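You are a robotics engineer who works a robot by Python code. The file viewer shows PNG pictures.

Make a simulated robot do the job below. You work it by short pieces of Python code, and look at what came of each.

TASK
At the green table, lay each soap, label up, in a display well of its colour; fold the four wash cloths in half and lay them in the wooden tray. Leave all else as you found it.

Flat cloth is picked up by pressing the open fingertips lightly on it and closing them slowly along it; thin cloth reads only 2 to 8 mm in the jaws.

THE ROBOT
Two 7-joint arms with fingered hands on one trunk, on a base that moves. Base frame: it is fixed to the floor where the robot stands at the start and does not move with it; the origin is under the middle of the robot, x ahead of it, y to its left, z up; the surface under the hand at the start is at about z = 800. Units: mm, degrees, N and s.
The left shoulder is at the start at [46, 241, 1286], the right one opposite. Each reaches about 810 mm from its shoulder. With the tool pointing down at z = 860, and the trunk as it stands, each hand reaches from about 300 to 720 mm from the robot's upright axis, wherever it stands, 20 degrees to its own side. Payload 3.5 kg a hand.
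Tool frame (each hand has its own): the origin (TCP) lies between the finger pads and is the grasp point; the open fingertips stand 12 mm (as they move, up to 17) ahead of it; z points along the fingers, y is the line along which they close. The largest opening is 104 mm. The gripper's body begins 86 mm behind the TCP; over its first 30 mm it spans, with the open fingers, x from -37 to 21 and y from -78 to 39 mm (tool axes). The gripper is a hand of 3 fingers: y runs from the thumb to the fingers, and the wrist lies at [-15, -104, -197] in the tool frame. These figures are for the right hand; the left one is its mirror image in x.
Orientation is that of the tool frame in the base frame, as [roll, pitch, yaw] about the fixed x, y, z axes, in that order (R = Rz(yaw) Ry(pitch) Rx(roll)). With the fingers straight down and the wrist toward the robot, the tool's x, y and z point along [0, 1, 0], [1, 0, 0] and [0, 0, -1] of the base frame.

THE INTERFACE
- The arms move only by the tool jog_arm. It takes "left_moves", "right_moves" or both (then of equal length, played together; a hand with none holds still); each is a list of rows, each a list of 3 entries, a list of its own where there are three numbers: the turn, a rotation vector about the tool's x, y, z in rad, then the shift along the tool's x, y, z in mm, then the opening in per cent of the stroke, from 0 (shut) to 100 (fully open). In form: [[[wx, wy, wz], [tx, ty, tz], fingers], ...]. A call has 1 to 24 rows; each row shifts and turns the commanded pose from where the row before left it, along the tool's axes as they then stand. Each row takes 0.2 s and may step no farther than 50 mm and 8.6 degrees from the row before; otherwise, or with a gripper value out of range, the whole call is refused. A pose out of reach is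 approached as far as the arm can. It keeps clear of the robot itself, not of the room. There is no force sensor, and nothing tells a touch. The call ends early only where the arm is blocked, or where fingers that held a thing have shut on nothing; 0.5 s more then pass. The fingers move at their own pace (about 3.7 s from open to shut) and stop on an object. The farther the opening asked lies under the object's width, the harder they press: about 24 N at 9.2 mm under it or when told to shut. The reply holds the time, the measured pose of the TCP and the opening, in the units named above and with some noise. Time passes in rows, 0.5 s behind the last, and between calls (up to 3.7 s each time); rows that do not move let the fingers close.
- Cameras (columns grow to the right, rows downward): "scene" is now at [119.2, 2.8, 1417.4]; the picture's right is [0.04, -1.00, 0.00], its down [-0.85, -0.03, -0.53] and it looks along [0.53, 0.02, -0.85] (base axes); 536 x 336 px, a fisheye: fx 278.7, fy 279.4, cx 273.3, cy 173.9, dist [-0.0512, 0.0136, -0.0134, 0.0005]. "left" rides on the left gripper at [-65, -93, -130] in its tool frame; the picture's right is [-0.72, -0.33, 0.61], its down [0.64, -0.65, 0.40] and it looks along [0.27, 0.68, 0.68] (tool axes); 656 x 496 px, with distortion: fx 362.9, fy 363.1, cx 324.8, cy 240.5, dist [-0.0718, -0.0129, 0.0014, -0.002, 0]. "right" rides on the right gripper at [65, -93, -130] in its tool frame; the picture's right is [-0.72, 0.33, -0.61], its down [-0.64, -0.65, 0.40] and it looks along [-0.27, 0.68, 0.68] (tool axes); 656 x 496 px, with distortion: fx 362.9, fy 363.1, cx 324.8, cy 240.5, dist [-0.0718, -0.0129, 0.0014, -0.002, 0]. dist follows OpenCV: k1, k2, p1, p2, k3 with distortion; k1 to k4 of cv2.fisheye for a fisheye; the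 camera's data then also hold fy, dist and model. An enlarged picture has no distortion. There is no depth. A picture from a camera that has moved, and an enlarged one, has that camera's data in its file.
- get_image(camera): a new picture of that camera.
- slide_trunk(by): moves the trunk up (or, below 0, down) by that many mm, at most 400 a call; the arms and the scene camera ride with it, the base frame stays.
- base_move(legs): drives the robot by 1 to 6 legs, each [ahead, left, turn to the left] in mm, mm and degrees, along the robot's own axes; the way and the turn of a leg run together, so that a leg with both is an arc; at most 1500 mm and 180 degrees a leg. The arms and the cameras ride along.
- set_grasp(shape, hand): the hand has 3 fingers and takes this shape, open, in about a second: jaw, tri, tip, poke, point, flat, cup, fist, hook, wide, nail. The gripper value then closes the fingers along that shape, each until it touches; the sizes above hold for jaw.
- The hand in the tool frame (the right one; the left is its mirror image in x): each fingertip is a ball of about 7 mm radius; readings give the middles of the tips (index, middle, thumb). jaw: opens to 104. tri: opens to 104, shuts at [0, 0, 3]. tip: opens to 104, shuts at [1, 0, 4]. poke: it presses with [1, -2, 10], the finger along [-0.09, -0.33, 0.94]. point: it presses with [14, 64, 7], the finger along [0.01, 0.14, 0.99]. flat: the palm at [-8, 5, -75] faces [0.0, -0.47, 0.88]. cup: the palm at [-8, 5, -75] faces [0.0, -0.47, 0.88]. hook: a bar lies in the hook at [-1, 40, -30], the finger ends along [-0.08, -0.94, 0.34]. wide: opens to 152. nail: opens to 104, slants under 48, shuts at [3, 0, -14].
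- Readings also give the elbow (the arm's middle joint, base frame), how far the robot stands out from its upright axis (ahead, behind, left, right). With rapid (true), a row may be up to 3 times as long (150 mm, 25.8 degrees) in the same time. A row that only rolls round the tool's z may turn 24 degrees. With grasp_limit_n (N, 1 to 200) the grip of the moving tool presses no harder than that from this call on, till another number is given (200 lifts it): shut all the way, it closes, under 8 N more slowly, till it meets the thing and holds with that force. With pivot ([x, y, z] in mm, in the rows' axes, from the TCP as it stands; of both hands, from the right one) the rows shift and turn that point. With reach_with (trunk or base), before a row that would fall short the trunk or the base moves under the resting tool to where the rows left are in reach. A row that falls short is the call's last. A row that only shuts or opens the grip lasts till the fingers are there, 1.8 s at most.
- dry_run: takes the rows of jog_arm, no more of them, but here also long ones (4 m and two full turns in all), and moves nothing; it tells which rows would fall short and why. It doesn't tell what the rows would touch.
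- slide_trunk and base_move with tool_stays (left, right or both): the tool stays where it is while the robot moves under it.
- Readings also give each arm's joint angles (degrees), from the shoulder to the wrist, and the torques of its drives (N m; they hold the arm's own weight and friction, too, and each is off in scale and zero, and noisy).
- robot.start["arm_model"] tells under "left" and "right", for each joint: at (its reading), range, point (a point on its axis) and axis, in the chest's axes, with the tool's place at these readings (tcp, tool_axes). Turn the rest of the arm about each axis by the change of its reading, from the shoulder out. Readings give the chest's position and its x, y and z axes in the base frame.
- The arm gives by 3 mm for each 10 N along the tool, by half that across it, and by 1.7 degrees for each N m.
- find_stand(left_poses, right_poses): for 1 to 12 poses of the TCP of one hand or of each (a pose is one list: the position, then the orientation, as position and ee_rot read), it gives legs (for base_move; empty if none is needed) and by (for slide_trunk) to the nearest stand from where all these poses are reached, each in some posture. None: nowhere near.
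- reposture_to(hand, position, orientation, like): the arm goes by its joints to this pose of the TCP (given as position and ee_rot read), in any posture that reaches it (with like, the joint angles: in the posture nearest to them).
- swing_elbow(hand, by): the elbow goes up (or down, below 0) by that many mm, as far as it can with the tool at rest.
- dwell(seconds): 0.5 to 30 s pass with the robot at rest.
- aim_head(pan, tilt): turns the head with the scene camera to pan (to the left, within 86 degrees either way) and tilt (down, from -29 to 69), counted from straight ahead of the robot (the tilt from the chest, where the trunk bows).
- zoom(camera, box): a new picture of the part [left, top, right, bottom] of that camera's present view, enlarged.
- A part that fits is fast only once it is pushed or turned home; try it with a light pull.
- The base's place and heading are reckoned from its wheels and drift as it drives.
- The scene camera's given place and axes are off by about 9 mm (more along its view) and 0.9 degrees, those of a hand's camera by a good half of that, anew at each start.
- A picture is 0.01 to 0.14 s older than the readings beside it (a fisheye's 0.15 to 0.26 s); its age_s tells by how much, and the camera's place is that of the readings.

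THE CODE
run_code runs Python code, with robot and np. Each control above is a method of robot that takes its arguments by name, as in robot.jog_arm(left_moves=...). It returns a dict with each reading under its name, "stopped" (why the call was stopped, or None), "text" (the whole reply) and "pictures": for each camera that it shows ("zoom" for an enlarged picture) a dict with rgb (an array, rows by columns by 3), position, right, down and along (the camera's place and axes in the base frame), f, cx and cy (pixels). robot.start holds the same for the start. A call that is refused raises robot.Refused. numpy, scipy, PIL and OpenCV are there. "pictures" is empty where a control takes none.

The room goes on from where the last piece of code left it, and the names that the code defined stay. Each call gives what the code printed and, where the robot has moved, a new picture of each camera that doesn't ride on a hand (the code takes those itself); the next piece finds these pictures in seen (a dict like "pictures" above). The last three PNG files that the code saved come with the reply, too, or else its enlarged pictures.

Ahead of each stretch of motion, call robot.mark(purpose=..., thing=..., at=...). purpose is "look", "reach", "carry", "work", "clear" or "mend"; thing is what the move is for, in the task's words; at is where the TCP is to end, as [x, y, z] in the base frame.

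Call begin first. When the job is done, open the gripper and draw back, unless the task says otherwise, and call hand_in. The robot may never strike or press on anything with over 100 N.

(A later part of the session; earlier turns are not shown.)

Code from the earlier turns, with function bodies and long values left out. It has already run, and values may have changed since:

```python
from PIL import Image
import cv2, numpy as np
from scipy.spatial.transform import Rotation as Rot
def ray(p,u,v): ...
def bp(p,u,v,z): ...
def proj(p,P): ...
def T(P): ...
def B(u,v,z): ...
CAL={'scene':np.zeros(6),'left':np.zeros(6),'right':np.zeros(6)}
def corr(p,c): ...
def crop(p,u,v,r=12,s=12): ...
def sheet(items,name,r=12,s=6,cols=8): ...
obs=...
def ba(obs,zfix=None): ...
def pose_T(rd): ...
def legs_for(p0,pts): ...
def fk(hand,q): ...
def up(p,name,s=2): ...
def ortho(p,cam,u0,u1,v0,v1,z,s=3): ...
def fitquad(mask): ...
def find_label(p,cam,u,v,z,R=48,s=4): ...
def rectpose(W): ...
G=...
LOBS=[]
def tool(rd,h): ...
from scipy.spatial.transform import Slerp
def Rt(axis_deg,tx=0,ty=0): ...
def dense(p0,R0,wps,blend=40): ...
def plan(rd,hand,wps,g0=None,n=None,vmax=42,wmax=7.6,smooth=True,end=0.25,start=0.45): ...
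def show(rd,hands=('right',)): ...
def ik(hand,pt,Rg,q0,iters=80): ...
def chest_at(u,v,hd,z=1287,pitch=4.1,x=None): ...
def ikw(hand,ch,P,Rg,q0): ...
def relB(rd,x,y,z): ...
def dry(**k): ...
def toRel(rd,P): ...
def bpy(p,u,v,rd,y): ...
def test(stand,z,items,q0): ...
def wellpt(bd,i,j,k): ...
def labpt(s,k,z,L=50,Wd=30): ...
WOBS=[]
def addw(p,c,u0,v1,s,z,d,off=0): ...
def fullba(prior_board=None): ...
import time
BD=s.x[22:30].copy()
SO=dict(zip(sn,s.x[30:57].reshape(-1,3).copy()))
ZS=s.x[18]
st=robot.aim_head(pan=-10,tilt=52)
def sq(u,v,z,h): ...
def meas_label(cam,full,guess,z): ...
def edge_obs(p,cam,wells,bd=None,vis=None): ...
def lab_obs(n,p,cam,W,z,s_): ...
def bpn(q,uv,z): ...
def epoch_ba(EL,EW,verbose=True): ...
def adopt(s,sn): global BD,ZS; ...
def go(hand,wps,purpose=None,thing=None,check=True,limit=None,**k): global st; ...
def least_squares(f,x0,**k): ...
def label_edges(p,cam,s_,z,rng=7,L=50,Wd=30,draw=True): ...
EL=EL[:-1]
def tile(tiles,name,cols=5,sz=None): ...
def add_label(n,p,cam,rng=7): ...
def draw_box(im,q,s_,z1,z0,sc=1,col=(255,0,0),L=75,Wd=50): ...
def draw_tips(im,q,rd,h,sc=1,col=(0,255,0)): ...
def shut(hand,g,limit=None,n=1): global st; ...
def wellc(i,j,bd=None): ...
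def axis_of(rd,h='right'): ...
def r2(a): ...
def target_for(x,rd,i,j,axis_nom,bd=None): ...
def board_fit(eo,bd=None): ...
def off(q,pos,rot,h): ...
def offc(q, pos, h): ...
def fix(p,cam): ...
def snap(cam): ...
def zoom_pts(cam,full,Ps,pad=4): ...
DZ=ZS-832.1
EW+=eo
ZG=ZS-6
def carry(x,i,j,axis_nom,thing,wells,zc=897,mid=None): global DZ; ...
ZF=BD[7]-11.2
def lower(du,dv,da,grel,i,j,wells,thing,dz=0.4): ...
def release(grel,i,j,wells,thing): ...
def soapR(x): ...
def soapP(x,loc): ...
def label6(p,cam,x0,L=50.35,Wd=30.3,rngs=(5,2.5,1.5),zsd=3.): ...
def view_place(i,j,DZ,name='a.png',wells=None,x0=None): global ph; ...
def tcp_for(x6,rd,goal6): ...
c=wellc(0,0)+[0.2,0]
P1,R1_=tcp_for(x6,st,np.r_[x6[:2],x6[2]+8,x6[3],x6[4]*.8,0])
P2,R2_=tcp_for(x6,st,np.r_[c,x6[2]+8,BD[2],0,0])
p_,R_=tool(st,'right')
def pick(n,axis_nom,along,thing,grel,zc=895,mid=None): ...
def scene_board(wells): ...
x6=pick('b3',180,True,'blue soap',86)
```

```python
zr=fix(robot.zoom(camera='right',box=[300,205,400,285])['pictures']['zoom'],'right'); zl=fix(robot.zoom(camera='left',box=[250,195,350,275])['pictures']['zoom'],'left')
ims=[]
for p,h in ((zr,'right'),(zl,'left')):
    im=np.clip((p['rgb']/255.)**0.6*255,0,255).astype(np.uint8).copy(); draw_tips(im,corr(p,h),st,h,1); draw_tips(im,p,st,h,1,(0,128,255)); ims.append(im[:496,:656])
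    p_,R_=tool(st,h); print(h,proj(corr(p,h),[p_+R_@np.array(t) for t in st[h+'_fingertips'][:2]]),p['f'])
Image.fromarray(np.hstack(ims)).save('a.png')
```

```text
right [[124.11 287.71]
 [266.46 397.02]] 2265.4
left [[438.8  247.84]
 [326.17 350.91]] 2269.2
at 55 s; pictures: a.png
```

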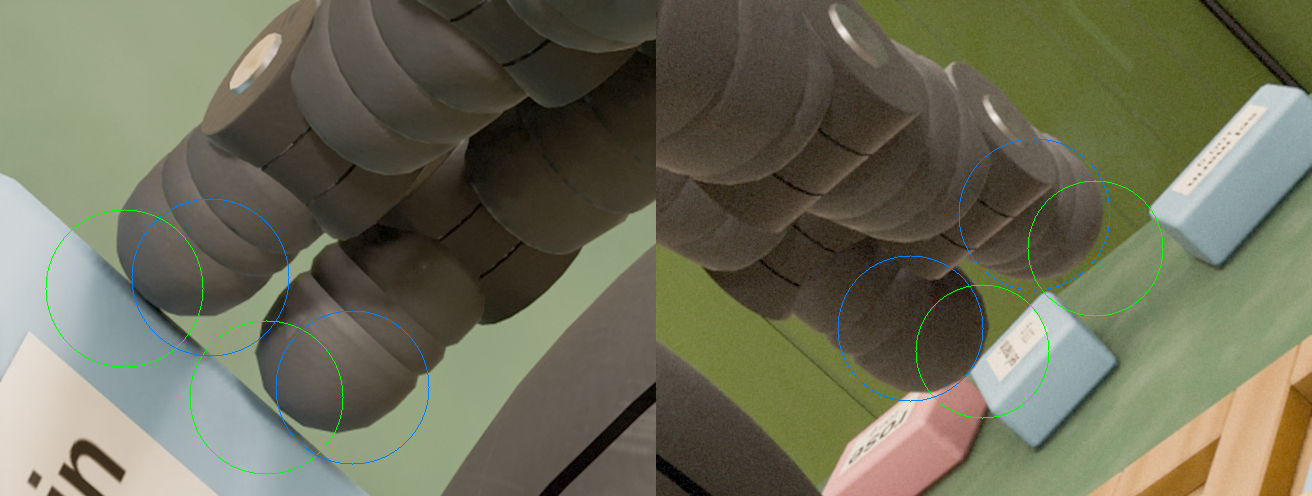

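```python
FT=[]
for p,h,uvs in ((zr,'right',[(193,239),(333,355)]),(zl,'left',[(376,206),(260,321)])):
    p_,R_=tool(st,h)
    for t,uv in zip(st[h+'_fingertips'][:2],uvs): FT.append((p,h,p_+R_@np.array(t),np.array(uv,float)))
def corr(p,c):
    c=CAL[c] if isinstance(c,str) else c
    q=dict(p); Rm=np.stack([p['right'],p['down'],p['along']],1).astype(float)
    U,_,Vt=np.linalg.svd(Rm); Rm=U@Vt
    q['position']=np.array(p['position'],float)+Rm@c[:3]+(c[6:9] if len(c)>6 else 0)
    q['right'],q['down'],q['along']=(Rm@Rot.from_rotvec(np.radians(c[3:6])).as_matrix()).T
    return q
def bigba():
    sn=list(G); S0=np.array([rectpose([o for o in LOBS if o[0]==n][0][4])[:3] for n in sn])
    L1_=[]
    for (n,p,c,px,W) in LOBS:
        M=np.array([T(labpt(S0[sn.index(n)],k,835))[:2] for k in range(4)]); L1_.append((n,p,c,px,[int(np.argmin(np.linalg.norm(M-w,axis=1))) for w in W]))
    names=sorted({n for c,p,d in obs for n in d}); X0=[]
    for n in names:
        for c,p,d in obs:
            if n in d: X0.append(bp(corr(p,c),*d[n],808)[:2]); break
    # pose groups get a small nuisance rotation/shift
    keys=[]
    def key(p,c):
        k=(c,)+tuple(np.round(p['position'],1))
        if k not in keys: keys.append(k)
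        return keys.index(k)
    for o in L1_+EL: key(o[1],o[2])
    for o in WOBS+EW: key(o[0],o[1])
    for c,p,d in obs: key(p,c)
    nk=len(keys); nX=2*len(names)
    def res(x):
        cal=dict(scene=x[:9],left=x[9:15],right=x[15:21]); zs,zc,L,Wd=x[21:25]; bd=x[25:33]; SS=x[33:60].reshape(-1,3); sh=x[60:63]; X=x[63:63+nX].reshape(-1,2); NU=x[63+nX:].reshape(-1,6); r=[]; cache={}
        def Q(p,c):
            if id(p) not in cache:
                cc=cal[c].copy(); cc[:6]+=NU[key(p,c)]; cache[id(p)]=corr(p,cc)
            return cache[id(p)]
        def mv(s_): return np.r_[r2(sh[2])@(s_[:2]-[1000,200])+[1000,200]+sh[:2],s_[2]+sh[2],s_[3:]]
        for ep,LL in ((0,L1_),(1,EL)):
            for (n,p,c,px,kk) in LL:
                s_=SS[sn.index(n)]; s_=s_ if ep else mv(s_)
                r+=list((bpn(Q(p,c),px,zs)-np.array([labpt(s_,k,zs,L,Wd) for k in kk]))[:,:2].ravel()/0.25)
        b0=mv(bd)
        for (p,c,i,j,k,uv) in WOBS: r+=list((bp(Q(p,c),*uv,bd[7])-wellpt(b0,i,j,k))[:2]/0.6)
        for (p,c,i,j,k,uv,e) in EW:
            a,b=wellpt(bd,i,j,k),wellpt(bd,i,j,(k+1)%4); r.append(np.cross((b-a)/np.linalg.norm(b-a),bp(Q(p,c),*uv,bd[7])-a)[2]/0.3)
        for c,p,d in obs:
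            P=[[*X[names.index(n)],zc-(3 if n[0]=='t' else 0)] for n in d]; r+=list((proj(Q(p,c),P)-np.array(list(d.values()))).ravel()/0.7)
        for p,h,P,uv in FT: r+=list((proj(corr(p,cal[h]),P)[0]-uv)/11.3/0.8)
        r+=list(x[:9]/np.array([6,6,14,.6,.6,.6,3,3,3]))+list(x[9:15]/np.array([3,3,7,.35,.35,.35]))+list(x[15:21]/np.array([3,3,7,.35,.35,.35]))
        r+=list((NU/np.array([.6,.6,.6,.15,.15,.15])).ravel()); r.append((zs-30-(zc-3))/2)
        return np.array(r)
    x0=np.r_[CAL['scene'][:6],0,0,0,np.zeros(6),CAL['right'],833,806,50.3,30.3,BD[:7],824,np.ravel([SO[n] for n in sn]),0,0,0,np.ravel(X0),np.zeros(6*nk)]
    x=x0
    for it in range(4):
        r0=res(x); J=np.stack([(res(x+1e-3*np.eye(len(x))[k])-r0)/1e-3 for k in range(len(x))],1); x=x-np.linalg.lstsq(J,r0,rcond=None)[0]
    return x,np.sqrt(np.diag(np.linalg.inv(J.T@J))),res(x),sn
t_=time.time(); xb,sd,rb,sn=bigba(); print(time.time()-t_)
print('scene',xb[:9],'\nleft',xb[9:15],'\nright',xb[15:21],'\n',xb[21:25],'board',xb[25:33],'shift',xb[60:63],'rms',rb.std()); print(sd[:33]); print(dict(zip(sn,xb[33:60].reshape(-1,3).round(1).tolist())))
```

```text
5.7555811405181885
scene [-2.92 -0.84 27.07  0.51 -0.36 -0.   -1.82  1.02 -0.73] 
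left [  0.96   1.04 -11.73   0.07  -0.12   0.46] 
right [ 1.99  4.17  6.38  0.27 -0.09 -0.1 ] 
 [830.1  804.31  50.25  30.29] board [906.36 211.58  -0.66 109.83  84.94  81.28  54.95 820.42] shift [-0.94  0.73  0.14] rms 0.4587162112292768
[1.12 1.89 2.08 0.09 0.1  0.1  1.06 1.13 2.44 0.79 0.75 1.32 0.15 0.15 0.15 0.53 0.47 0.91 0.09 0.09 0.1  1.   1.9  0.12 0.08 0.59 0.83 0.1  0.22
 0.19 0.2  0.17 1.03]
{'y1': [1200.7, 664.6, -67.9], 'p1': [1313.4, 606.8, -53.2], 'y2': [1179.8, 510.1, -58.9], 'p2': [1289.7, 462.2, -88.0], 'b1': [1260.2, 353.5, 31.8], 'b2': [1303.6, 239.4, -55.1], 'p3': [1168.0, 233.0, 79.4], 'b3': [1255.3, 67.7, -0.5], 'y3': [1153.0, 68.5, 76.8]}
at 55 s; pictures: none, as the robot has not moved
```

```python
CAL['scene']=xb[:9].copy(); CAL['left']=xb[9:15].copy(); CAL['right']=xb[15:21].copy(); ZS=xb[21]; BD=xb[25:33].copy(); SO=dict(zip(sn,xb[33:60].reshape(-1,3).copy()))
ZG=ZS-5.5; ZF=810.2
robot.mark(purpose='mend',thing='blue soap (grip lower)',at=B(1255,67,ZG).tolist())
st=robot.jog_arm(right_moves=[[[0,0,0],[0,0,0],92],[[0,0,0],[0,0,6],92],[[0,0,0],[0,0,4.5],92]]); show(st)
shut('right',0,limit=14); show(st)
Rg=snap('right'); u,v,a=SO['b3']; p=zoom_pts('right',Rg,sq(u,v,ZS,45)); x6,cnt,pp=label6(p,'right',np.r_[u,v,ZS,a,0,0],rngs=(7,2.5,1.5)); print('label',x6,cnt,x6[[0,1,3]]-SO['b3']); up(Rg,'a.png',1)
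b,eo=scene_board([(0,1),(0,2),(1,1),(1,2),(2,0),(2,1),(2,2)])
```

```text
right T [1255.43   66.72  826.2 ] axis 179.6 z [0.006, 0.001, -1.0] w 93.4 q [50.8, 72.5, -95.1, 110.7, 97.1, -25.8, -61.6] elbow [1534.12  -43.97 1203.  ] tips [[5.6, 55.5, 3.3], [-11.8, 55.9, 4.0], [-0.7, -57.2, 1.9]]
t 56.8 stopped None base [1046.38 -265.12  100.4 ] chest [1042.85 -242.16 1287.3 ] pitch 4.1
right T [1255.34   66.68  826.4 ] axis 179.5 z [0.005, 0.002, -1.0] w 73.3 q [50.8, 72.5, -95.1, 110.7, 97.1, -25.8, -61.7] elbow [1534.54  -44.88 1203.  ] tips [[5.3, 45.6, 3.6], [-11.2, 45.3, 4.1], [0.1, -42.3, 2.4]]
t 58.2 stopped None base [1046.38 -265.12  100.4 ] chest [1042.85 -242.16 1287.3 ] pitch 4.1
label [1253.87   68.22  830.03   -0.84   -0.08    0.15] [9, 6, 14, 9] [-1.38  0.57 -0.33]
scene board shift [-0.22  0.42  0.05] 22 0.09
at 58 s; pictures: scene, a.png
```

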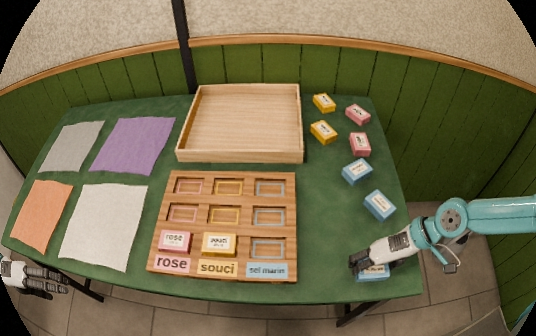

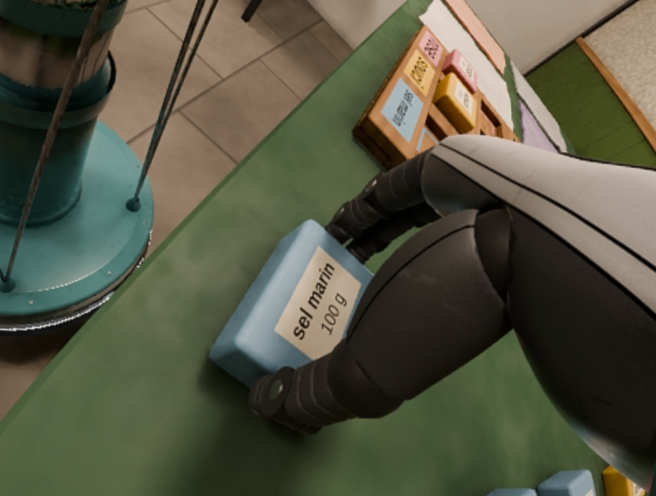

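```python
def carry(x6,i,j,axis_nom,thing,wells,zc=886,mid=None):
    global DZ
    DZ=x6[2]-st['right_position'][2]
    tg,ax=target_for(x6[[0,1,3]],st,i,j,axis_nom); t0=T(st['right_position']); a0=axis_of(st); da=ax-a0
    d=tg-t0[:2]; L=np.linalg.norm(d); d/=L; zr=BD[7]+4.5+30-DZ
    wp=[(B(*t0[:2],t0[2]+30),Rt(a0),0,24),(B(*(t0[:2]+d*min(50,L*.25)),zc),Rt(a0+da*.15),0)]
    if mid is not None: wp.append(mid)
    wp+=[(B(*(tg-d*min(35,L*.2)),zc),Rt(ax-da*.08),0),(B(*tg,zr+16),Rt(ax),0,28),(B(*tg,zr),Rt(ax),0,16)]
    if not go('right',wp,'carry',thing): return None
    show(st); return view_place(i,j,DZ,wells=wells)
x6,b,eo=carry(x6,2,0,180,'blue soap',None)
```

```text
11 rows; err [-0.25 -0.37 -0.8 ] 0.08
right T [1016.6   123.39  850.5 ] axis 179.6 z [0.0, -0.0, -1.0] w 72.6 q [61.3, 33.7, -93.0, 97.8, 68.7, -37.5, -15.4] elbow [1376.11   67.72 1140.  ] tips [[5.9, 44.1, 4.5], [-11.2, 45.3, 4.1], [1.1, -42.7, 3.5]]
t 60.8 stopped None base [1046.38 -265.12  100.4 ] chest [1042.9  -242.03 1287.3 ] pitch 4.1
soap6 [1016.73  124.23  855.81   -1.45   -1.13   -0.34] [2, 4, 14, 7] well [1015.2   125.37] board shift [0. 0. 0.] 0 
 bottom-well [ 1.7  -1.74] dyaw -0.79 bottom z [825.1 825.5 826.5 826.1]
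at 61 s; pictures: scene, a.png
```

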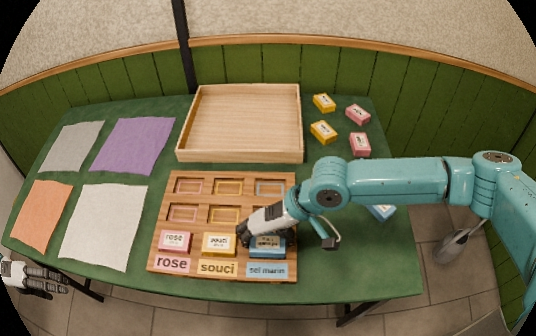

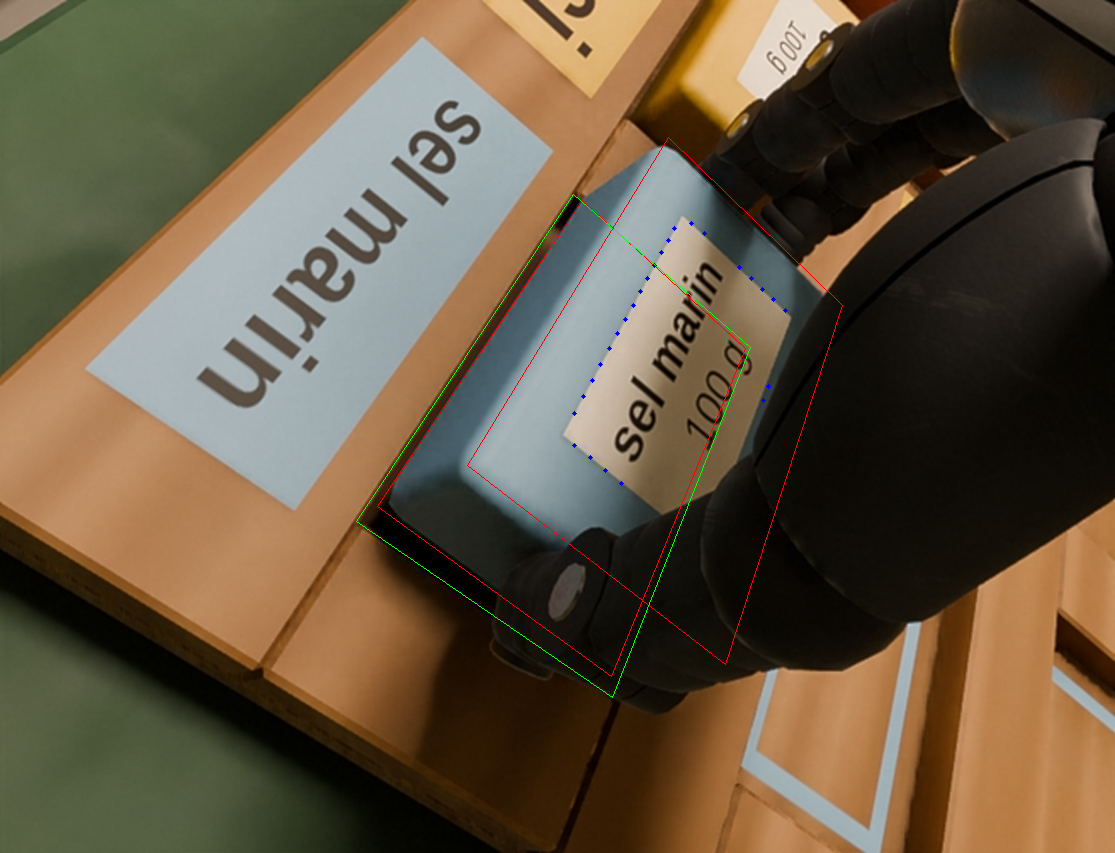

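```python
def lower(du,dv,da,grel,i,j,thing,wells=None,dz=0.8):
    t0=T(st['right_position']); p_,R_=tool(st,'right'); zf=ZF+30-DZ+dz; Rn=Rot.from_euler('z',da,degrees=True).as_matrix()@R_
    wp=[(B(t0[0]+du,t0[1]+dv,t0[2]-2),Rn,0,4),(B(t0[0]+du,t0[1]+dv,zf),Rn,0,7)] if np.hypot(du,dv)>1.2 else [(B(t0[0]+du,t0[1]+dv,zf),Rn,0,8)]
    go('right',wp,check=False,start=1,end=0.6,smooth=False)
    x6,b,eo=view_place(i,j,DZ,name='a.png',wells=wells)
    if st['right_position'][2]-zf>1.8 or max(abs(x6[4:]))>4.5:
        print('NOT SEATED'); show(st); return False
    robot.mark(purpose='clear',thing=thing,at=st['right_position'])
    shut('right',grel); show(st)
    view_place(i,j,ZF+30-st['right_position'][2],wells=wells); return True
lower(-0.4,1.6,0.7,82,2,0,'blue soap')
```

```text
3 rows; err [ 0.39 -0.42  0.43] 0.14
soap6 [1016.43  125.87  842.39   -0.51   -1.41    0.12] [0, 4, 14, 7] well [1015.2   125.37] board shift [0. 0. 0.] 0 
 bottom-well [ 1.16 -0.25] dyaw 0.15 bottom z [811.9 811.7 812.9 813.1]
right T [1016.59  124.83  837.9 ] axis -179.6 z [-0.001, -0.002, -1.0] w 85.4 q [60.4, 32.8, -93.5, 95.0, 70.5, -36.2, -18.9] elbow [1371.16   66.51 1135.  ] tips [[5.6, 50.3, 3.6], [-10.6, 49.9, 3.8], [-0.1, -50.9, 3.0]]
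t 62.9 stopped None base [1046.38 -265.12  100.4 ] chest [1042.94 -242.12 1287.3 ] pitch 4.1
soap6 [1017.1   125.43  842.05   -0.74   -0.18   -0.81] [2, 4, 14, 9] well [1015.2   125.37] board shift [0. 0. 0.] 0 
 bottom-well [ 2.32 -0.05] dyaw -0.07 bottom z [811.4 812.5 812.7 811.6]
at 63 s; pictures: scene, a.png
```

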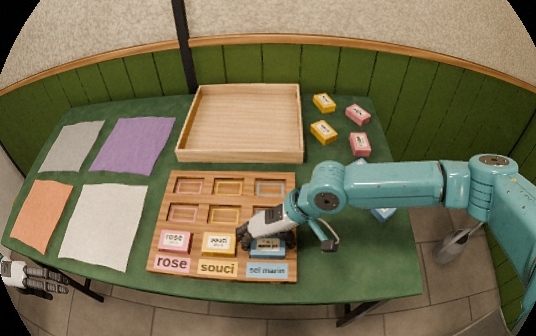

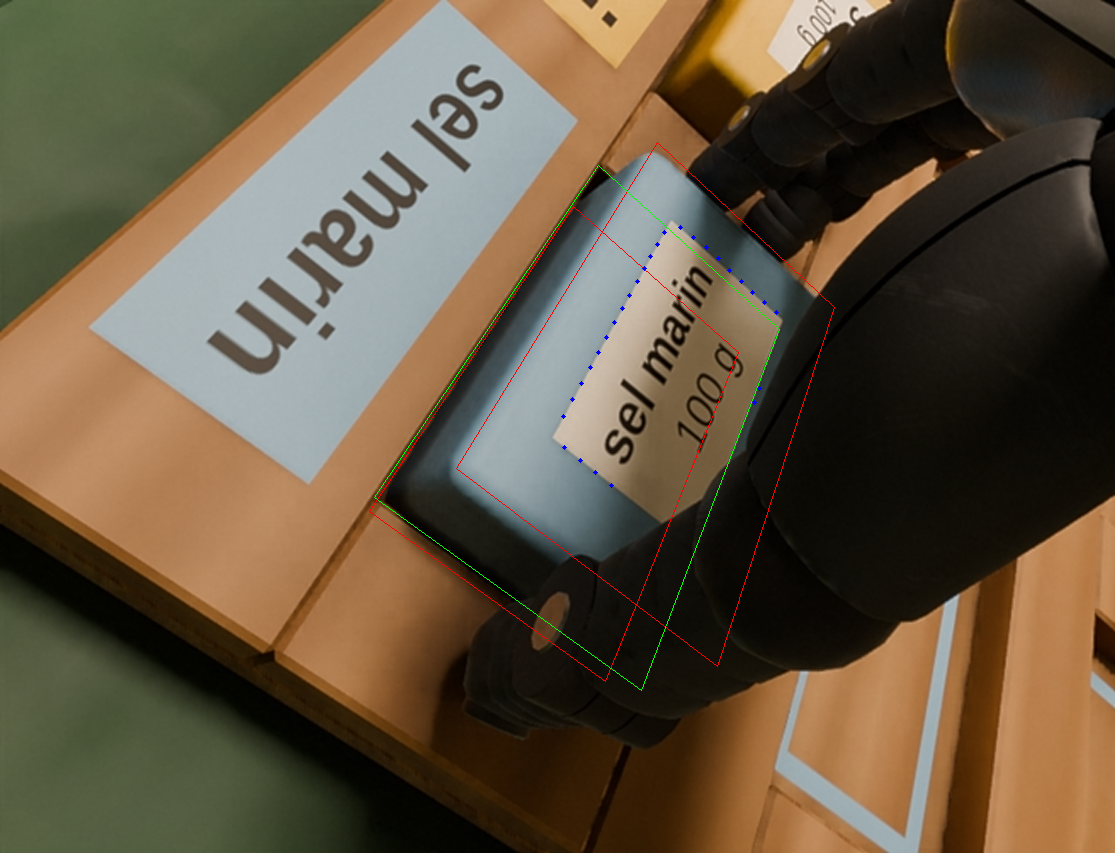

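```python
show(st)
x6=pick('b2',125,True,'blue soap',82,zc=882)
ok=x6 is not None and 70<st['right_width']<80 and abs(st['right_position'][2]-ZG)<2.5 and max(abs(x6[4:]))<3
print(ok)
if ok: x6,b,eo=carry(x6,2,1,180,'blue soap',None)
```

```text
right T [1016.59  124.83  837.9 ] axis -179.6 z [-0.001, -0.002, -1.0] w 85.4 q [60.4, 32.8, -93.5, 95.0, 70.5, -36.2, -18.9] elbow [1371.16   66.51 1135.  ] tips [[5.6, 50.3, 3.6], [-10.6, 49.9, 3.8], [-0.1, -50.9, 3.0]]
t 62.9 stopped None base [1046.38 -265.12  100.4 ] chest [1042.94 -242.12 1287.3 ] pitch 4.1
13 rows; err [ 0.31  0.22 -0.7 ] 0.32
right T [1302.82  239.1   824.1 ] axis 124.9 z [-0.005, 0.001, -1.0] w 79.4 q [49.3, 65.3, -83.4, 92.5, 54.2, -20.9, 19.6] elbow [1512.8   -21.92 1181.  ] tips [[5.9, 41.1, 4.5], [-11.1, 40.5, 4.0], [0.2, -46.9, 4.3]]
t 67.9 stopped None base [1046.38 -265.12  100.4 ] chest [1042.94 -242.12 1287.3 ] pitch 4.1
label [1305.11  237.6   830.49  -55.56    0.19   -0.42] [0, 5, 14, 9] [ 1.48 -1.81 -0.44]
True
13 rows; err [-1.22 -0.19 -1.13] 0.24
right T [1012.62  208.59  847.4 ] axis 179.6 z [0.002, 0.001, -1.0] w 78.7 q [62.9, 26.5, -87.4, 75.5, 89.3, -41.2, -40.6] elbow [1338.42   79.93 1140.  ] tips [[6.1, 40.3, 3.4], [-11.1, 40.5, 4.0], [-0.1, -47.9, 4.1]]
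t 70.8 stopped None base [1046.38 -265.12  100.4 ] chest [1042.85 -241.94 1287.  ] pitch 4.1
soap6 [1016.51  209.23  854.92   -1.47    0.14   -1.61] [0, 5, 14, 8] well [1016.18  210.3 ] board shift [0. 0. 0.] 0 
 bottom-well [ 1.17 -1.02] dyaw -0.81 bottom z [823.9 826.  825.9 823.8]
at 71 s; pictures: scene, a.png
```

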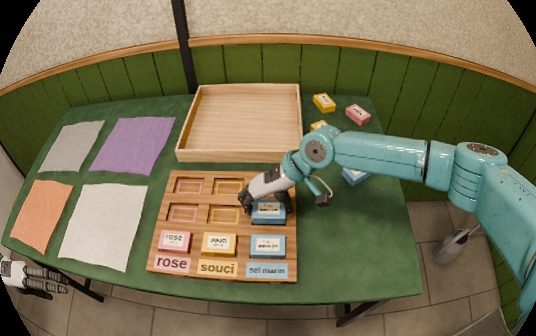

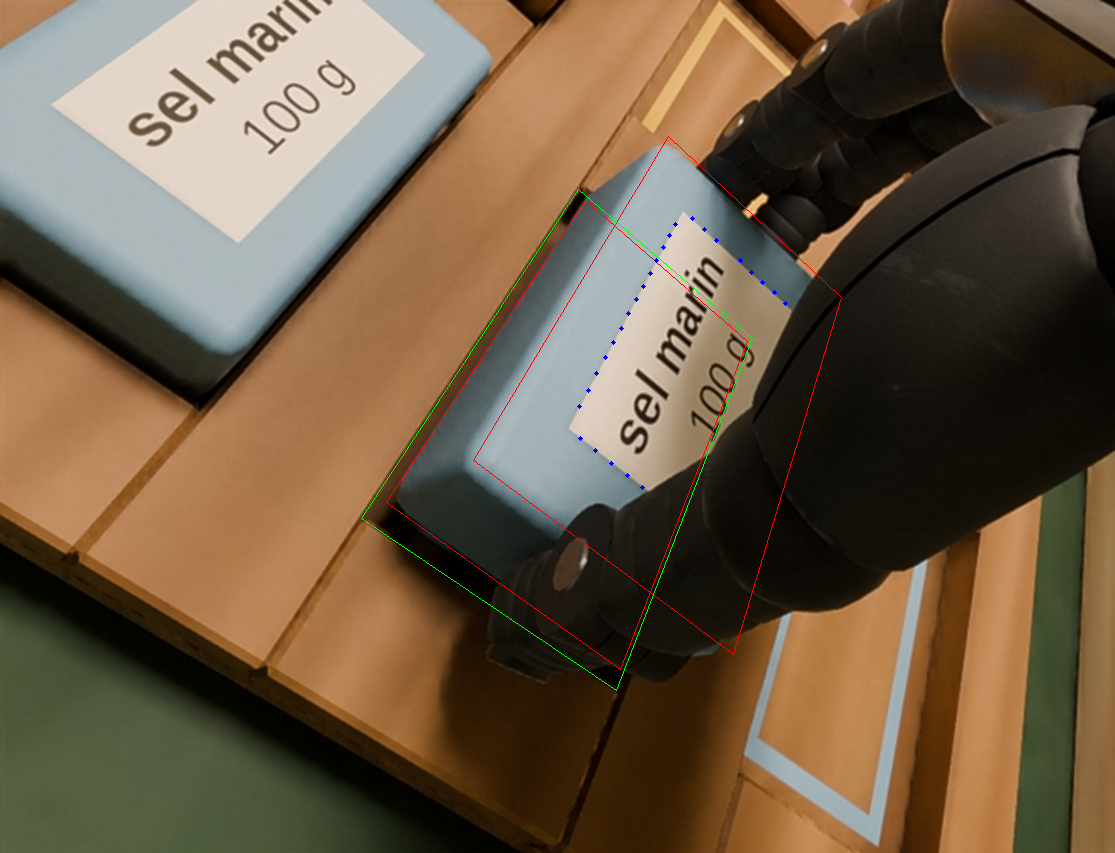

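```python
def grip_ok(x6,along):
    t=np.array(st['right_fingertips']); sp=t[:2,1].mean()-t[2,1]-14
    ok=x6 is not None and abs(sp-(74 if along else 48.5))<3.5 and abs(st['right_position'][2]-ZG)<2.5 and max(abs(x6[4:]))<3
    print('grip',round(sp,1),ok); return ok
if lower(-0.2,1.2,0.6,84,2,1,'blue soap'):
    Image.open('a.png').save('b.png')
    x6=pick('b1',122,False,'blue soap',84,zc=882)
    if grip_ok(x6,False): x6,b,eo=carry(x6,2,2,90,'blue soap',[(1,1),(1,2)])
```

```text
3 rows; err [0.67 0.03 0.19] 0.2
soap6 [1016.93  210.77  842.27   -0.7    -0.02   -1.55] [0, 5, 14, 9] well [1016.18  210.3 ] board shift [0. 0. 0.] 0 
 bottom-well [1.55 0.44] dyaw -0.03 bottom z [811.3 813.3 813.3 811.3]
right T [1013.07  210.24  834.8 ] axis -179.6 z [0.002, 0.001, -1.0] w 91.8 q [61.5, 25.2, -86.7, 72.3, 90.7, -41.1, -44.7] elbow [1331.65   77.88 1133.  ] tips [[6.0, 49.9, 4.1], [-10.9, 51.0, 4.3], [-0.3, -51.8, 3.8]]
t 73.0 stopped None base [1046.38 -265.12  100.4 ] chest [1042.9  -242.03 1287.  ] pitch 4.1
soap6 [1016.68  210.81  841.2    -0.67    0.37   -0.51] [0, 4, 14, 9] well [1016.18  210.3 ] board shift [0. 0. 0.] 0 
 bottom-well [0.76 0.7 ] dyaw -0.01 bottom z [811.  811.7 811.4 810.7]
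13 rows; err [-0.74  0.36  0.3 ] 0.21
right T [1259.04  352.85  825.  ] axis 122.0 z [-0.002, -0.002, -1.0] w 46.1 q [59.0, 44.6, -82.7, 62.8, 77.2, -26.3, -2.8] elbow [1428.36   47.94 1154.  ] tips [[5.6, 28.0, 4.3], [-11.1, 26.7, 4.5], [0.0, -34.0, 2.7]]
t 78.2 stopped None base [1046.38 -265.12  100.4 ] chest [1042.94 -242.12 1287.7 ] pitch 4.1
label [1261.82  351.35  830.58   31.61   -0.28   -0.14] [12, 0, 9, 9] [ 1.6  -2.12 -0.24]
grip 47.4 True
11 rows; err [ 0.1   0.94 -0.74] 0.59
right T [1015.31  298.89  848.6 ] axis 89.9 z [0.009, 0.003, -1.0] w 45.4 q [58.0, 13.2, -80.4, 70.5, 19.1, -68.5, 79.0] elbow [1271.06   70.59 1114.  ] tips [[5.4, 28.5, 3.6], [-11.1, 26.7, 4.5], [0.0, -34.0, 2.7]]
t 80.8 stopped None base [1046.38 -265.12  100.4 ] chest [1042.81 -242.07 1287.7 ] pitch 4.1
soap6 [1016.01  294.11  856.46   -1.26   -1.26   -2.17] [12, 0, 6, 9] well [1016.56  295.55] board shift [-0.61  0.31  0.  ] 5 
 bottom-well [ 0.58 -2.13] dyaw -0.59 bottom z [824.5 827.4 828.5 825.6]
at 81 s; pictures: scene, b.png, a.png
```

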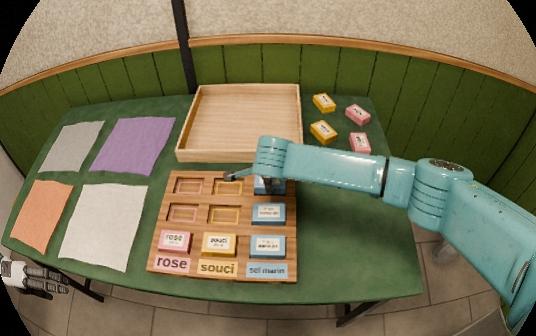

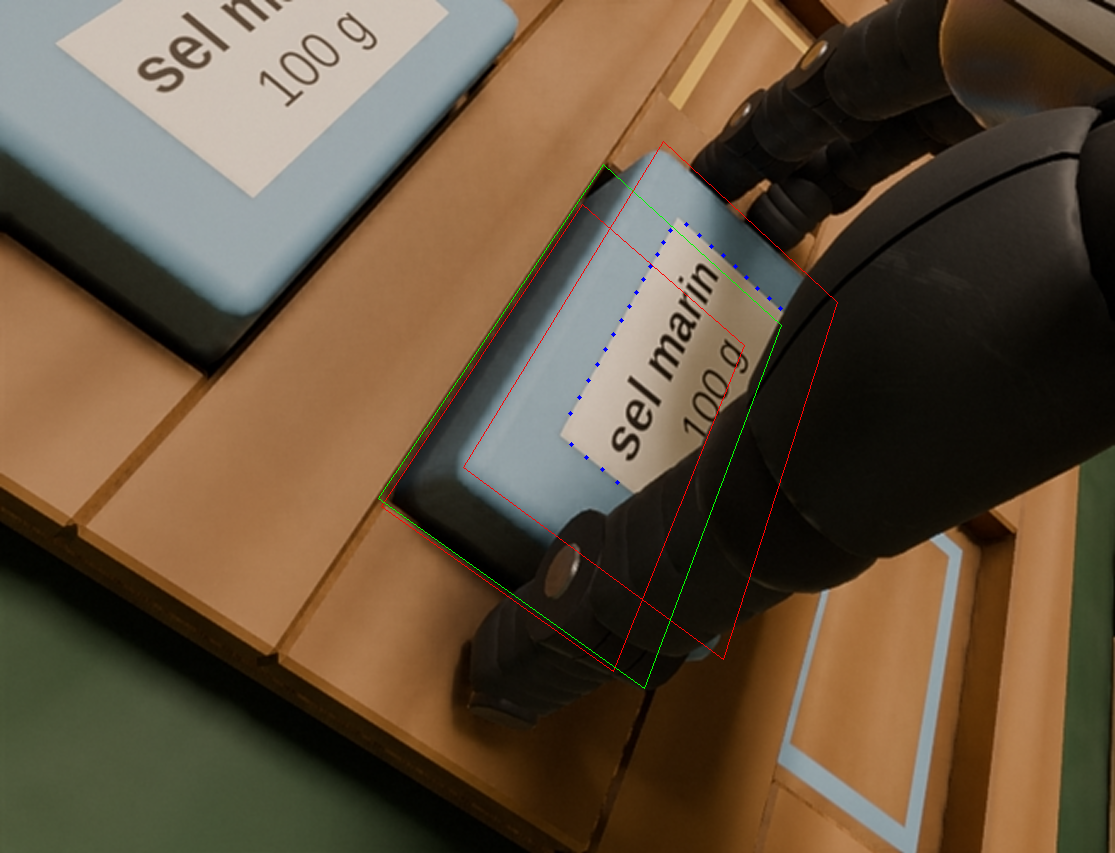

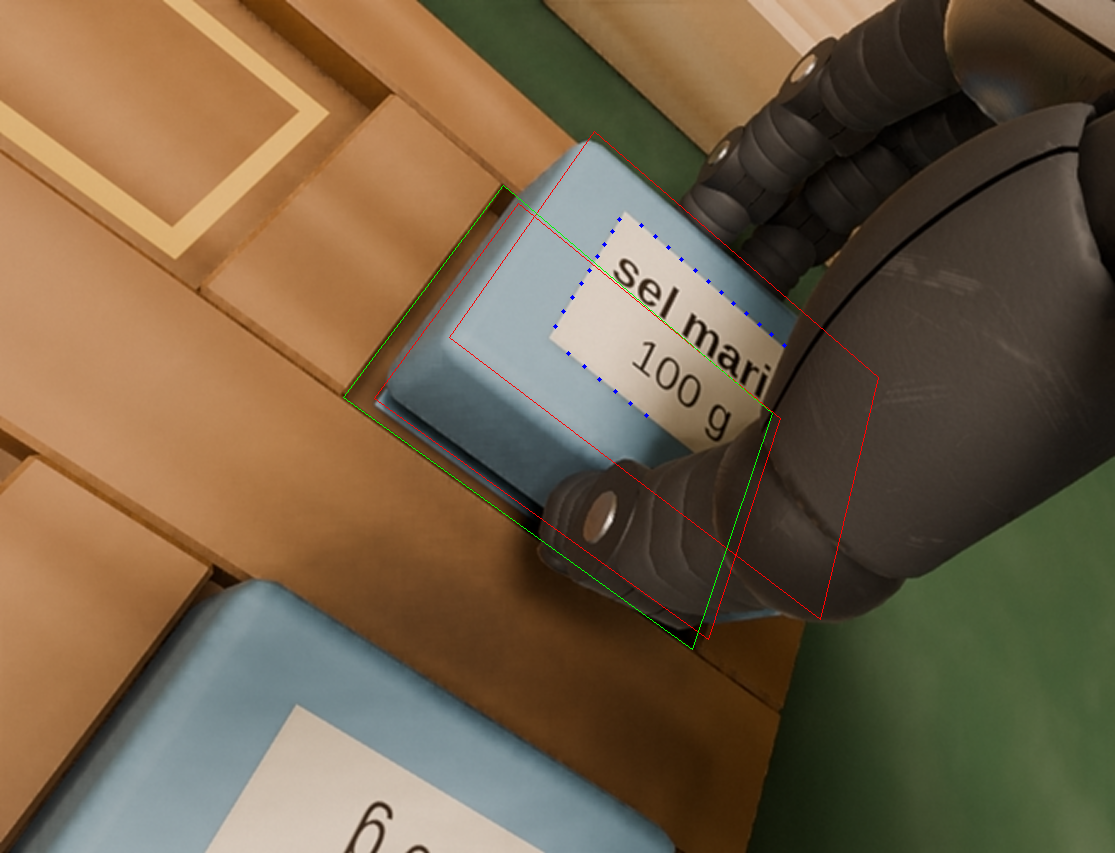

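```python
print(lower(-0.9,1.3,0.5,60,2,2,'blue soap',wells=[(1,1),(1,2)]))
def test(stand,z,items,q0,zs=(886,825),pitch=4.1):
    ch=chest_at(*stand,z=z,pitch=pitch); q=np.array(q0,float)
    for lab,u,v,ax in items:
        out=[]
        for zz in zs:
            q,e,el=ikw('right',ch,B(u,v,zz),Rt(ax),q); out.append(round(e))
        w=B(u,v,zs[-1])+Rt(ax)@[-15,-104,-197]; sh=ch[0]+ch[1]@[20,-240.5,0]
        print(lab,out,q.round(),el.round(),'dist',round(np.linalg.norm(w-sh)))
Bi=[('y2',1180,510,121),('wy3',907,296,180),('p2',1290,462,92),('wp3',797,297,180),('p1',1313,607,127),('wp2',796,212,180),('y1',1201,665,112),('wy2',906,211,180)]
for stand,z in (((1130,-200,140),1187),((1130,-195,140),1167),((1150,-200,145),1187)):
    print(stand,z); test(stand,z,Bi,st['right_joint angles'])
```

```text
3 rows; err [ 0.17 -0.66 -0.22] 0.41
soap6 [1015.78  294.57  843.45   -1.14   -1.48   -1.95] [11, 0, 6, 9] well [1017.17  295.23] board shift [0. 0. 0.] 3 
 bottom-well [-0.38 -1.45] dyaw -0.47 bottom z [811.5 814.1 815.4 812.8]
right T [1015.02  299.75  835.5 ] axis 89.9 z [0.008, 0.004, -1.0] w 62.7 q [57.1, 12.2, -80.6, 67.7, 18.2, -66.3, 79.1] elbow [1266.04   67.14 1109.  ] tips [[5.3, 37.5, 3.7], [-10.4, 38.2, 4.2], [0.1, -39.5, 3.3]]
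t 83.1 stopped None base [1046.38 -265.12  100.4 ] chest [1042.98 -242.21 1287.7 ] pitch 4.1
soap6 [1016.04  294.72  843.37   -1.     -1.78   -0.97] [12, 0, 7, 9] well [1017.17  295.23] board shift [0. 0. 0.] 3 
 bottom-well [-0.63 -1.45] dyaw -0.34 bottom z [812.  813.2 814.8 813.5]
True
(1130, -200, 140) 1187
y2 [0, 0] [ 50.  89. -77.  92.  58. -27.  45.] [1421.  263. 1166.] dist 446
wy3 [0, 0] [ 59.  57. -74. 101.  67. -42.   4.] [1284.  297. 1084.] dist 415
p2 [0, 0] [ 45. 103. -85. 109.  30. -37.  99.] [1461.  228. 1218.] dist 386
wp3 [0, 0] [ 64.  37. -73.  78.  68. -47.  -1.] [1177.  281. 1063.] dist 487
p1 [0, 0] [ 48.  80. -75.  43. 140. -35. -51.] [1393.  276. 1134.] dist 562
wp2 [0, 0] [ 57.  34. -68.  93.  50. -55.  16.] [1178.  266. 1034.] dist 441
y1 [0, 0] [ 64.  52. -48.  12.  84. -41. -24.] [1254.  304. 1100.] dist 584
wy2 [0, 0] [ 41.  52. -58. 115.  47. -56.  17.] [1287.  271. 1031.] dist 360
(1130, -195, 140) 1167
y2 [0, 0] [ 51.  91. -76.  95.  59. -30.  45.] [1429.  263. 1156.] dist 434
wy3 [0, 0] [ 59.  58. -72. 104.  66. -46.   5.] [1288.  303. 1068.] dist 404
p2 [0, 0] [ 47. 106. -84. 112.  33. -38.  96.] [1469.  223. 1208.] dist 374
wp3 [0, 0] [ 64.  37. -70.  81.  66. -50.   1.] [1179.  288. 1046.] dist 478
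p1 [0, 0] [ 49.  85. -74.  49. 136. -35. -46.] [1407.  275. 1131.] dist 552
wp2 [0, 0] [ 58.  34. -66.  96.  50. -58.  17.] [1177.  273. 1017.] dist 432
y1 [0, 0] [ 57.  61. -48.  32.  79. -43.  -8.] [1303.  304. 1080.] dist 574
wy2 [0, 0] [ 43.  52. -57. 118.  48. -59.  19.] [1285.  279. 1015.] dist 348
(1150, -200, 145) 1187
y2 [0, 0] [ 46.  94. -77.  94.  53. -24.  55.] [1417.  276. 1185.] dist 437
wy3 [0, 0] [ 54.  61. -69. 103.  64. -42.   7.] [1284.  307. 1085.] dist 409
p2 [0, 0] [ 42. 107. -88. 111.  25. -36. 109.] [1451.  245. 1235.] dist 378
wp3 [0, 0] [ 60.  40. -67.  80.  65. -48.   1.] [1178.  288. 1057.] dist 482
p1 [0, 0] [ 50.  87. -88.  49. 155. -30. -56.] [1397.  287. 1156.] dist 553
wp2 [0, 0] [ 49.  35. -56.  94.  46. -60.  13.] [1178.  260. 1010.] dist 437
y1 [0, 0] [ 46.  62. -34.  31.  75. -42. -10.] [1300.  305. 1087.] dist 575
wy2 [0, 0] [ 30.  50. -43. 117.  45. -61.  14.] [1287.  265. 1006.] dist 355
at 83 s; pictures: scene, a.png
```

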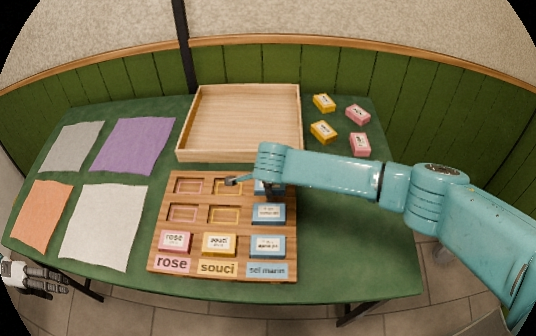

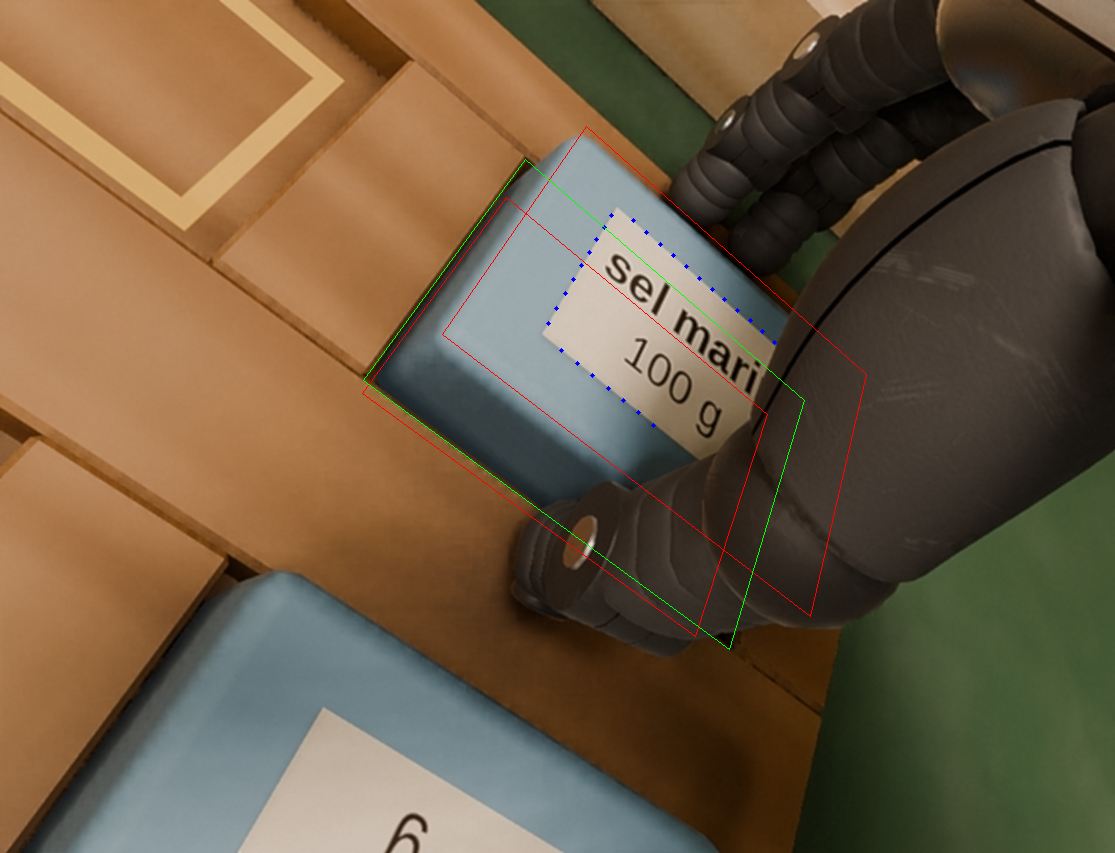

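```python
t0=T(st['right_position'])
go('right',[(B(t0[0],t0[1],t0[2]+28),Rt(90),60,26),(B(1055,315,895),Rt(98),96),(B(1130,345,905),Rt(112),96)],'reach','far yellow soap')
st=robot.slide_trunk(by=-115,tool_stays='right'); show(st,('left','right')); print(st['trunk travel left (down, up)'])
L3=snap('left'); up(L3,'a.png'); L3c=corr(L3,'left')
for stand,z in (((1180,-205,150),1172),((1170,-200,148),1172)):
    print(stand,z); test(stand,z,Bi,st['right_joint angles'])
```

```text
7 rows; err [ 0.07  0.48 -0.9 ] 0.36
left T [607.02 -86.24 865.7 ] axis 15.4 z [0.49, -0.081, -0.868] w 103.7 q [-12.3, 40.2, 39.9, 95.0, 113.6, -113.1, -89.1] elbow [ 603.26 -333.5   958.  ] tips [[-6.2, 57.6, 3.2], [10.8, 58.7, 4.2], [-0.1, -58.8, 1.5]]
right T [1129.76  344.98  905.1 ] axis 112.0 z [-0.005, -0.003, -1.0] w 97.9 q [77.8, 44.7, -73.7, 99.7, 50.2, -66.1, 45.8] elbow [1418.71  104.13 1093.  ] tips [[6.3, 56.9, 3.7], [-10.4, 57.1, 4.2], [-0.2, -58.6, 1.7]]
t 88.0 stopped None base [1046.38 -265.12  100.4 ] chest [1037.4  -212.49 1172.8 ] pitch 8.9
[-266.0, 488.0]
(1180, -205, 150) 1172
y2 [0, 0] [ 57.  99. -88.  97.  54. -26.  57.] [1424.  281. 1182.] dist 429
wy3 [0, 0] [ 61.  66. -77. 103.  66. -40.  11.] [1282.  319. 1096.] dist 407
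p2 [0, 0] [ 55. 112. -97. 113.  29. -39. 104.] [1466.  243. 1223.] dist 367
wp3 [0, 0] [ 66.  45. -74.  80.  69. -45.   4.] [1177.  299. 1069.] dist 483
p1 [0, 0] [  69.   94. -108.   54.  155.  -28.  -53.] [1410.  290. 1159.] dist 543
wp2 [0, 0] [ 57.  41. -65.  94.  51. -55.  20.] [1175.  282. 1033.] dist 439
y1 [0, 0] [ 46.  72. -52.  38.  90. -37.  -1.] [1324.  313. 1098.] dist 568
wy2 [0, 0] [ 39.  58. -52. 117.  47. -56.  24.] [1282.  295. 1032.] dist 353
(1170, -200, 148) 1172
y2 [0, 0] [ 57.  98. -87.  97.  54. -27.  56.] [1426.  281. 1178.] dist 427
wy3 [0, 0] [ 62.  64. -77. 104.  65. -41.  12.] [1282.  320. 1093.] dist 404
p2 [0, 0] [ 54. 111. -96. 114.  29. -39. 103.] [1468.  241. 1220.] dist 366
wp3 [0, 0] [ 67.  44. -75.  81.  68. -46.   5.] [1178.  301. 1067.] dist 480
p1 [0, 0] [  66.   93. -103.   55.  152.  -28.  -51.] [1412.  289. 1158.] dist 542
wp2 [0, 0] [ 59.  40. -68.  95.  51. -55.  21.] [1174.  286. 1036.] dist 436
y1 [0, 0] [ 49.  72. -55.  39.  89. -37.  -0.] [1327.  314. 1099.] dist 566
wy2 [0, 0] [ 43.  58. -58. 118.  47. -55.  25.] [1280.  300. 1038.] dist 351
at 88 s; pictures: scene, a.png
```

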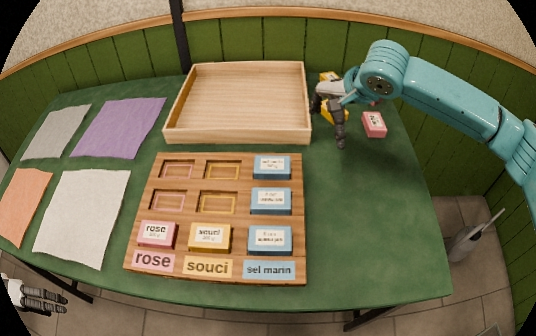

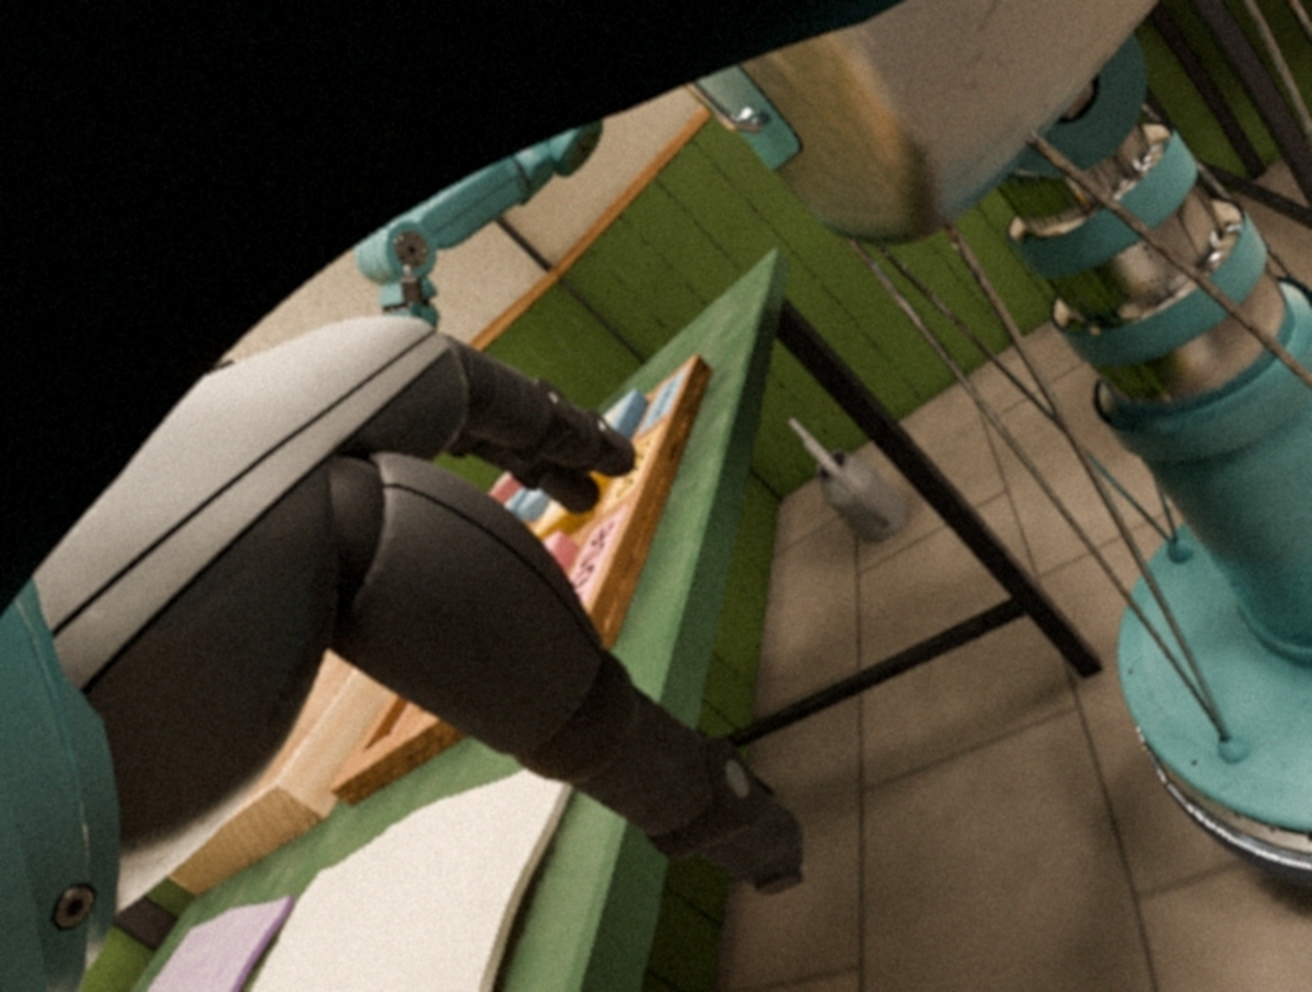

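```python
print([bpy(L3c,u/2,v/2,st,y) for (u,v) in ((880,242),(820,222),(778,168)) for y in (150,0)])
test((1160,-213,142),1172.8,Bi,st['right_joint angles'],pitch=8.9)
pA=pose_T(st); mid=(pA+np.array([1160,-212,142.5]))/2
lg=legs_for(pA,[(1160,-212,142.5)]); print(lg)
robot.mark(purpose='reach',thing='far soaps (base turns under the hand)',at=st['right_position'])
st=robot.base_move(legs=lg,tool_stays='right'); show(st,('left','right'))
R4=snap('right'); L4=snap('left'); Image.fromarray(np.hstack([R4['rgb'],L4['rgb']])).save('a.png')
```

```text
[array([142.18, 150.  , 840.73]), array([130.44,   0.  , 805.77]), array([158.44, 150.  , 869.94]), array([152.8 ,   0.  , 845.95]), array([156.66, 150.  , 904.92]), array([150.36,   0.  , 894.07])]
y2 [0, 0] [ 59.  93. -81.  96.  57. -28.  48.] [1426.  268. 1166.] dist 432
wy3 [0, 0] [ 66.  61. -76. 104.  66. -43.   8.] [1285.  311. 1082.] dist 402
p2 [0, 0] [ 56. 107. -90. 112.  31. -38.  98.] [1468.  228. 1213.] dist 372
wp3 [0, 0] [ 71.  40. -74.  82.  67. -48.   3.] [1179.  296. 1059.] dist 476
p1 [0, 0] [ 59.  87. -86.  51. 144. -32. -49.] [1405.  281. 1143.] dist 549
wp2 [0, 0] [ 64.  37. -70.  96.  51. -56.  20.] [1175.  282. 1031.] dist 430
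y1 [0, 0] [ 60.  65. -55.  35.  85. -40.  -6.] [1312.  308. 1089.] dist 571
wy2 [0, 0] [ 50.  55. -61. 119.  48. -56.  23.] [1283.  291. 1033.] dist 346
[[-14.3, -127.5, 42.1]]
left T [ 712.49 -367.08  865.4 ] axis 56.6 z [0.422, 0.262, -0.868] w 103.7 q [-12.4, 40.2, 40.0, 95.2, 113.7, -113.0, -89.0] elbow [ 871.43 -556.01  957.  ] tips [[-6.2, 57.6, 3.2], [10.8, 58.7, 4.2], [-0.1, -58.8, 1.5]]
right T [1140.62  346.51  903.7 ] axis 111.3 z [-0.005, 0.0, -1.0] w 97.9 q [63.9, 101.8, -76.2, 141.0, 38.6, -64.8, 87.7] elbow [1457.    244.46 1194.  ] tips [[6.3, 56.9, 3.7], [-10.4, 57.1, 4.2], [-0.2, -58.6, 1.7]]
t 94.2 stopped None base [1163.78 -212.58  141.8 ] chest [1119.04 -178.17 1171.5 ] pitch 9.0
at 94 s; pictures: scene, a.png
```

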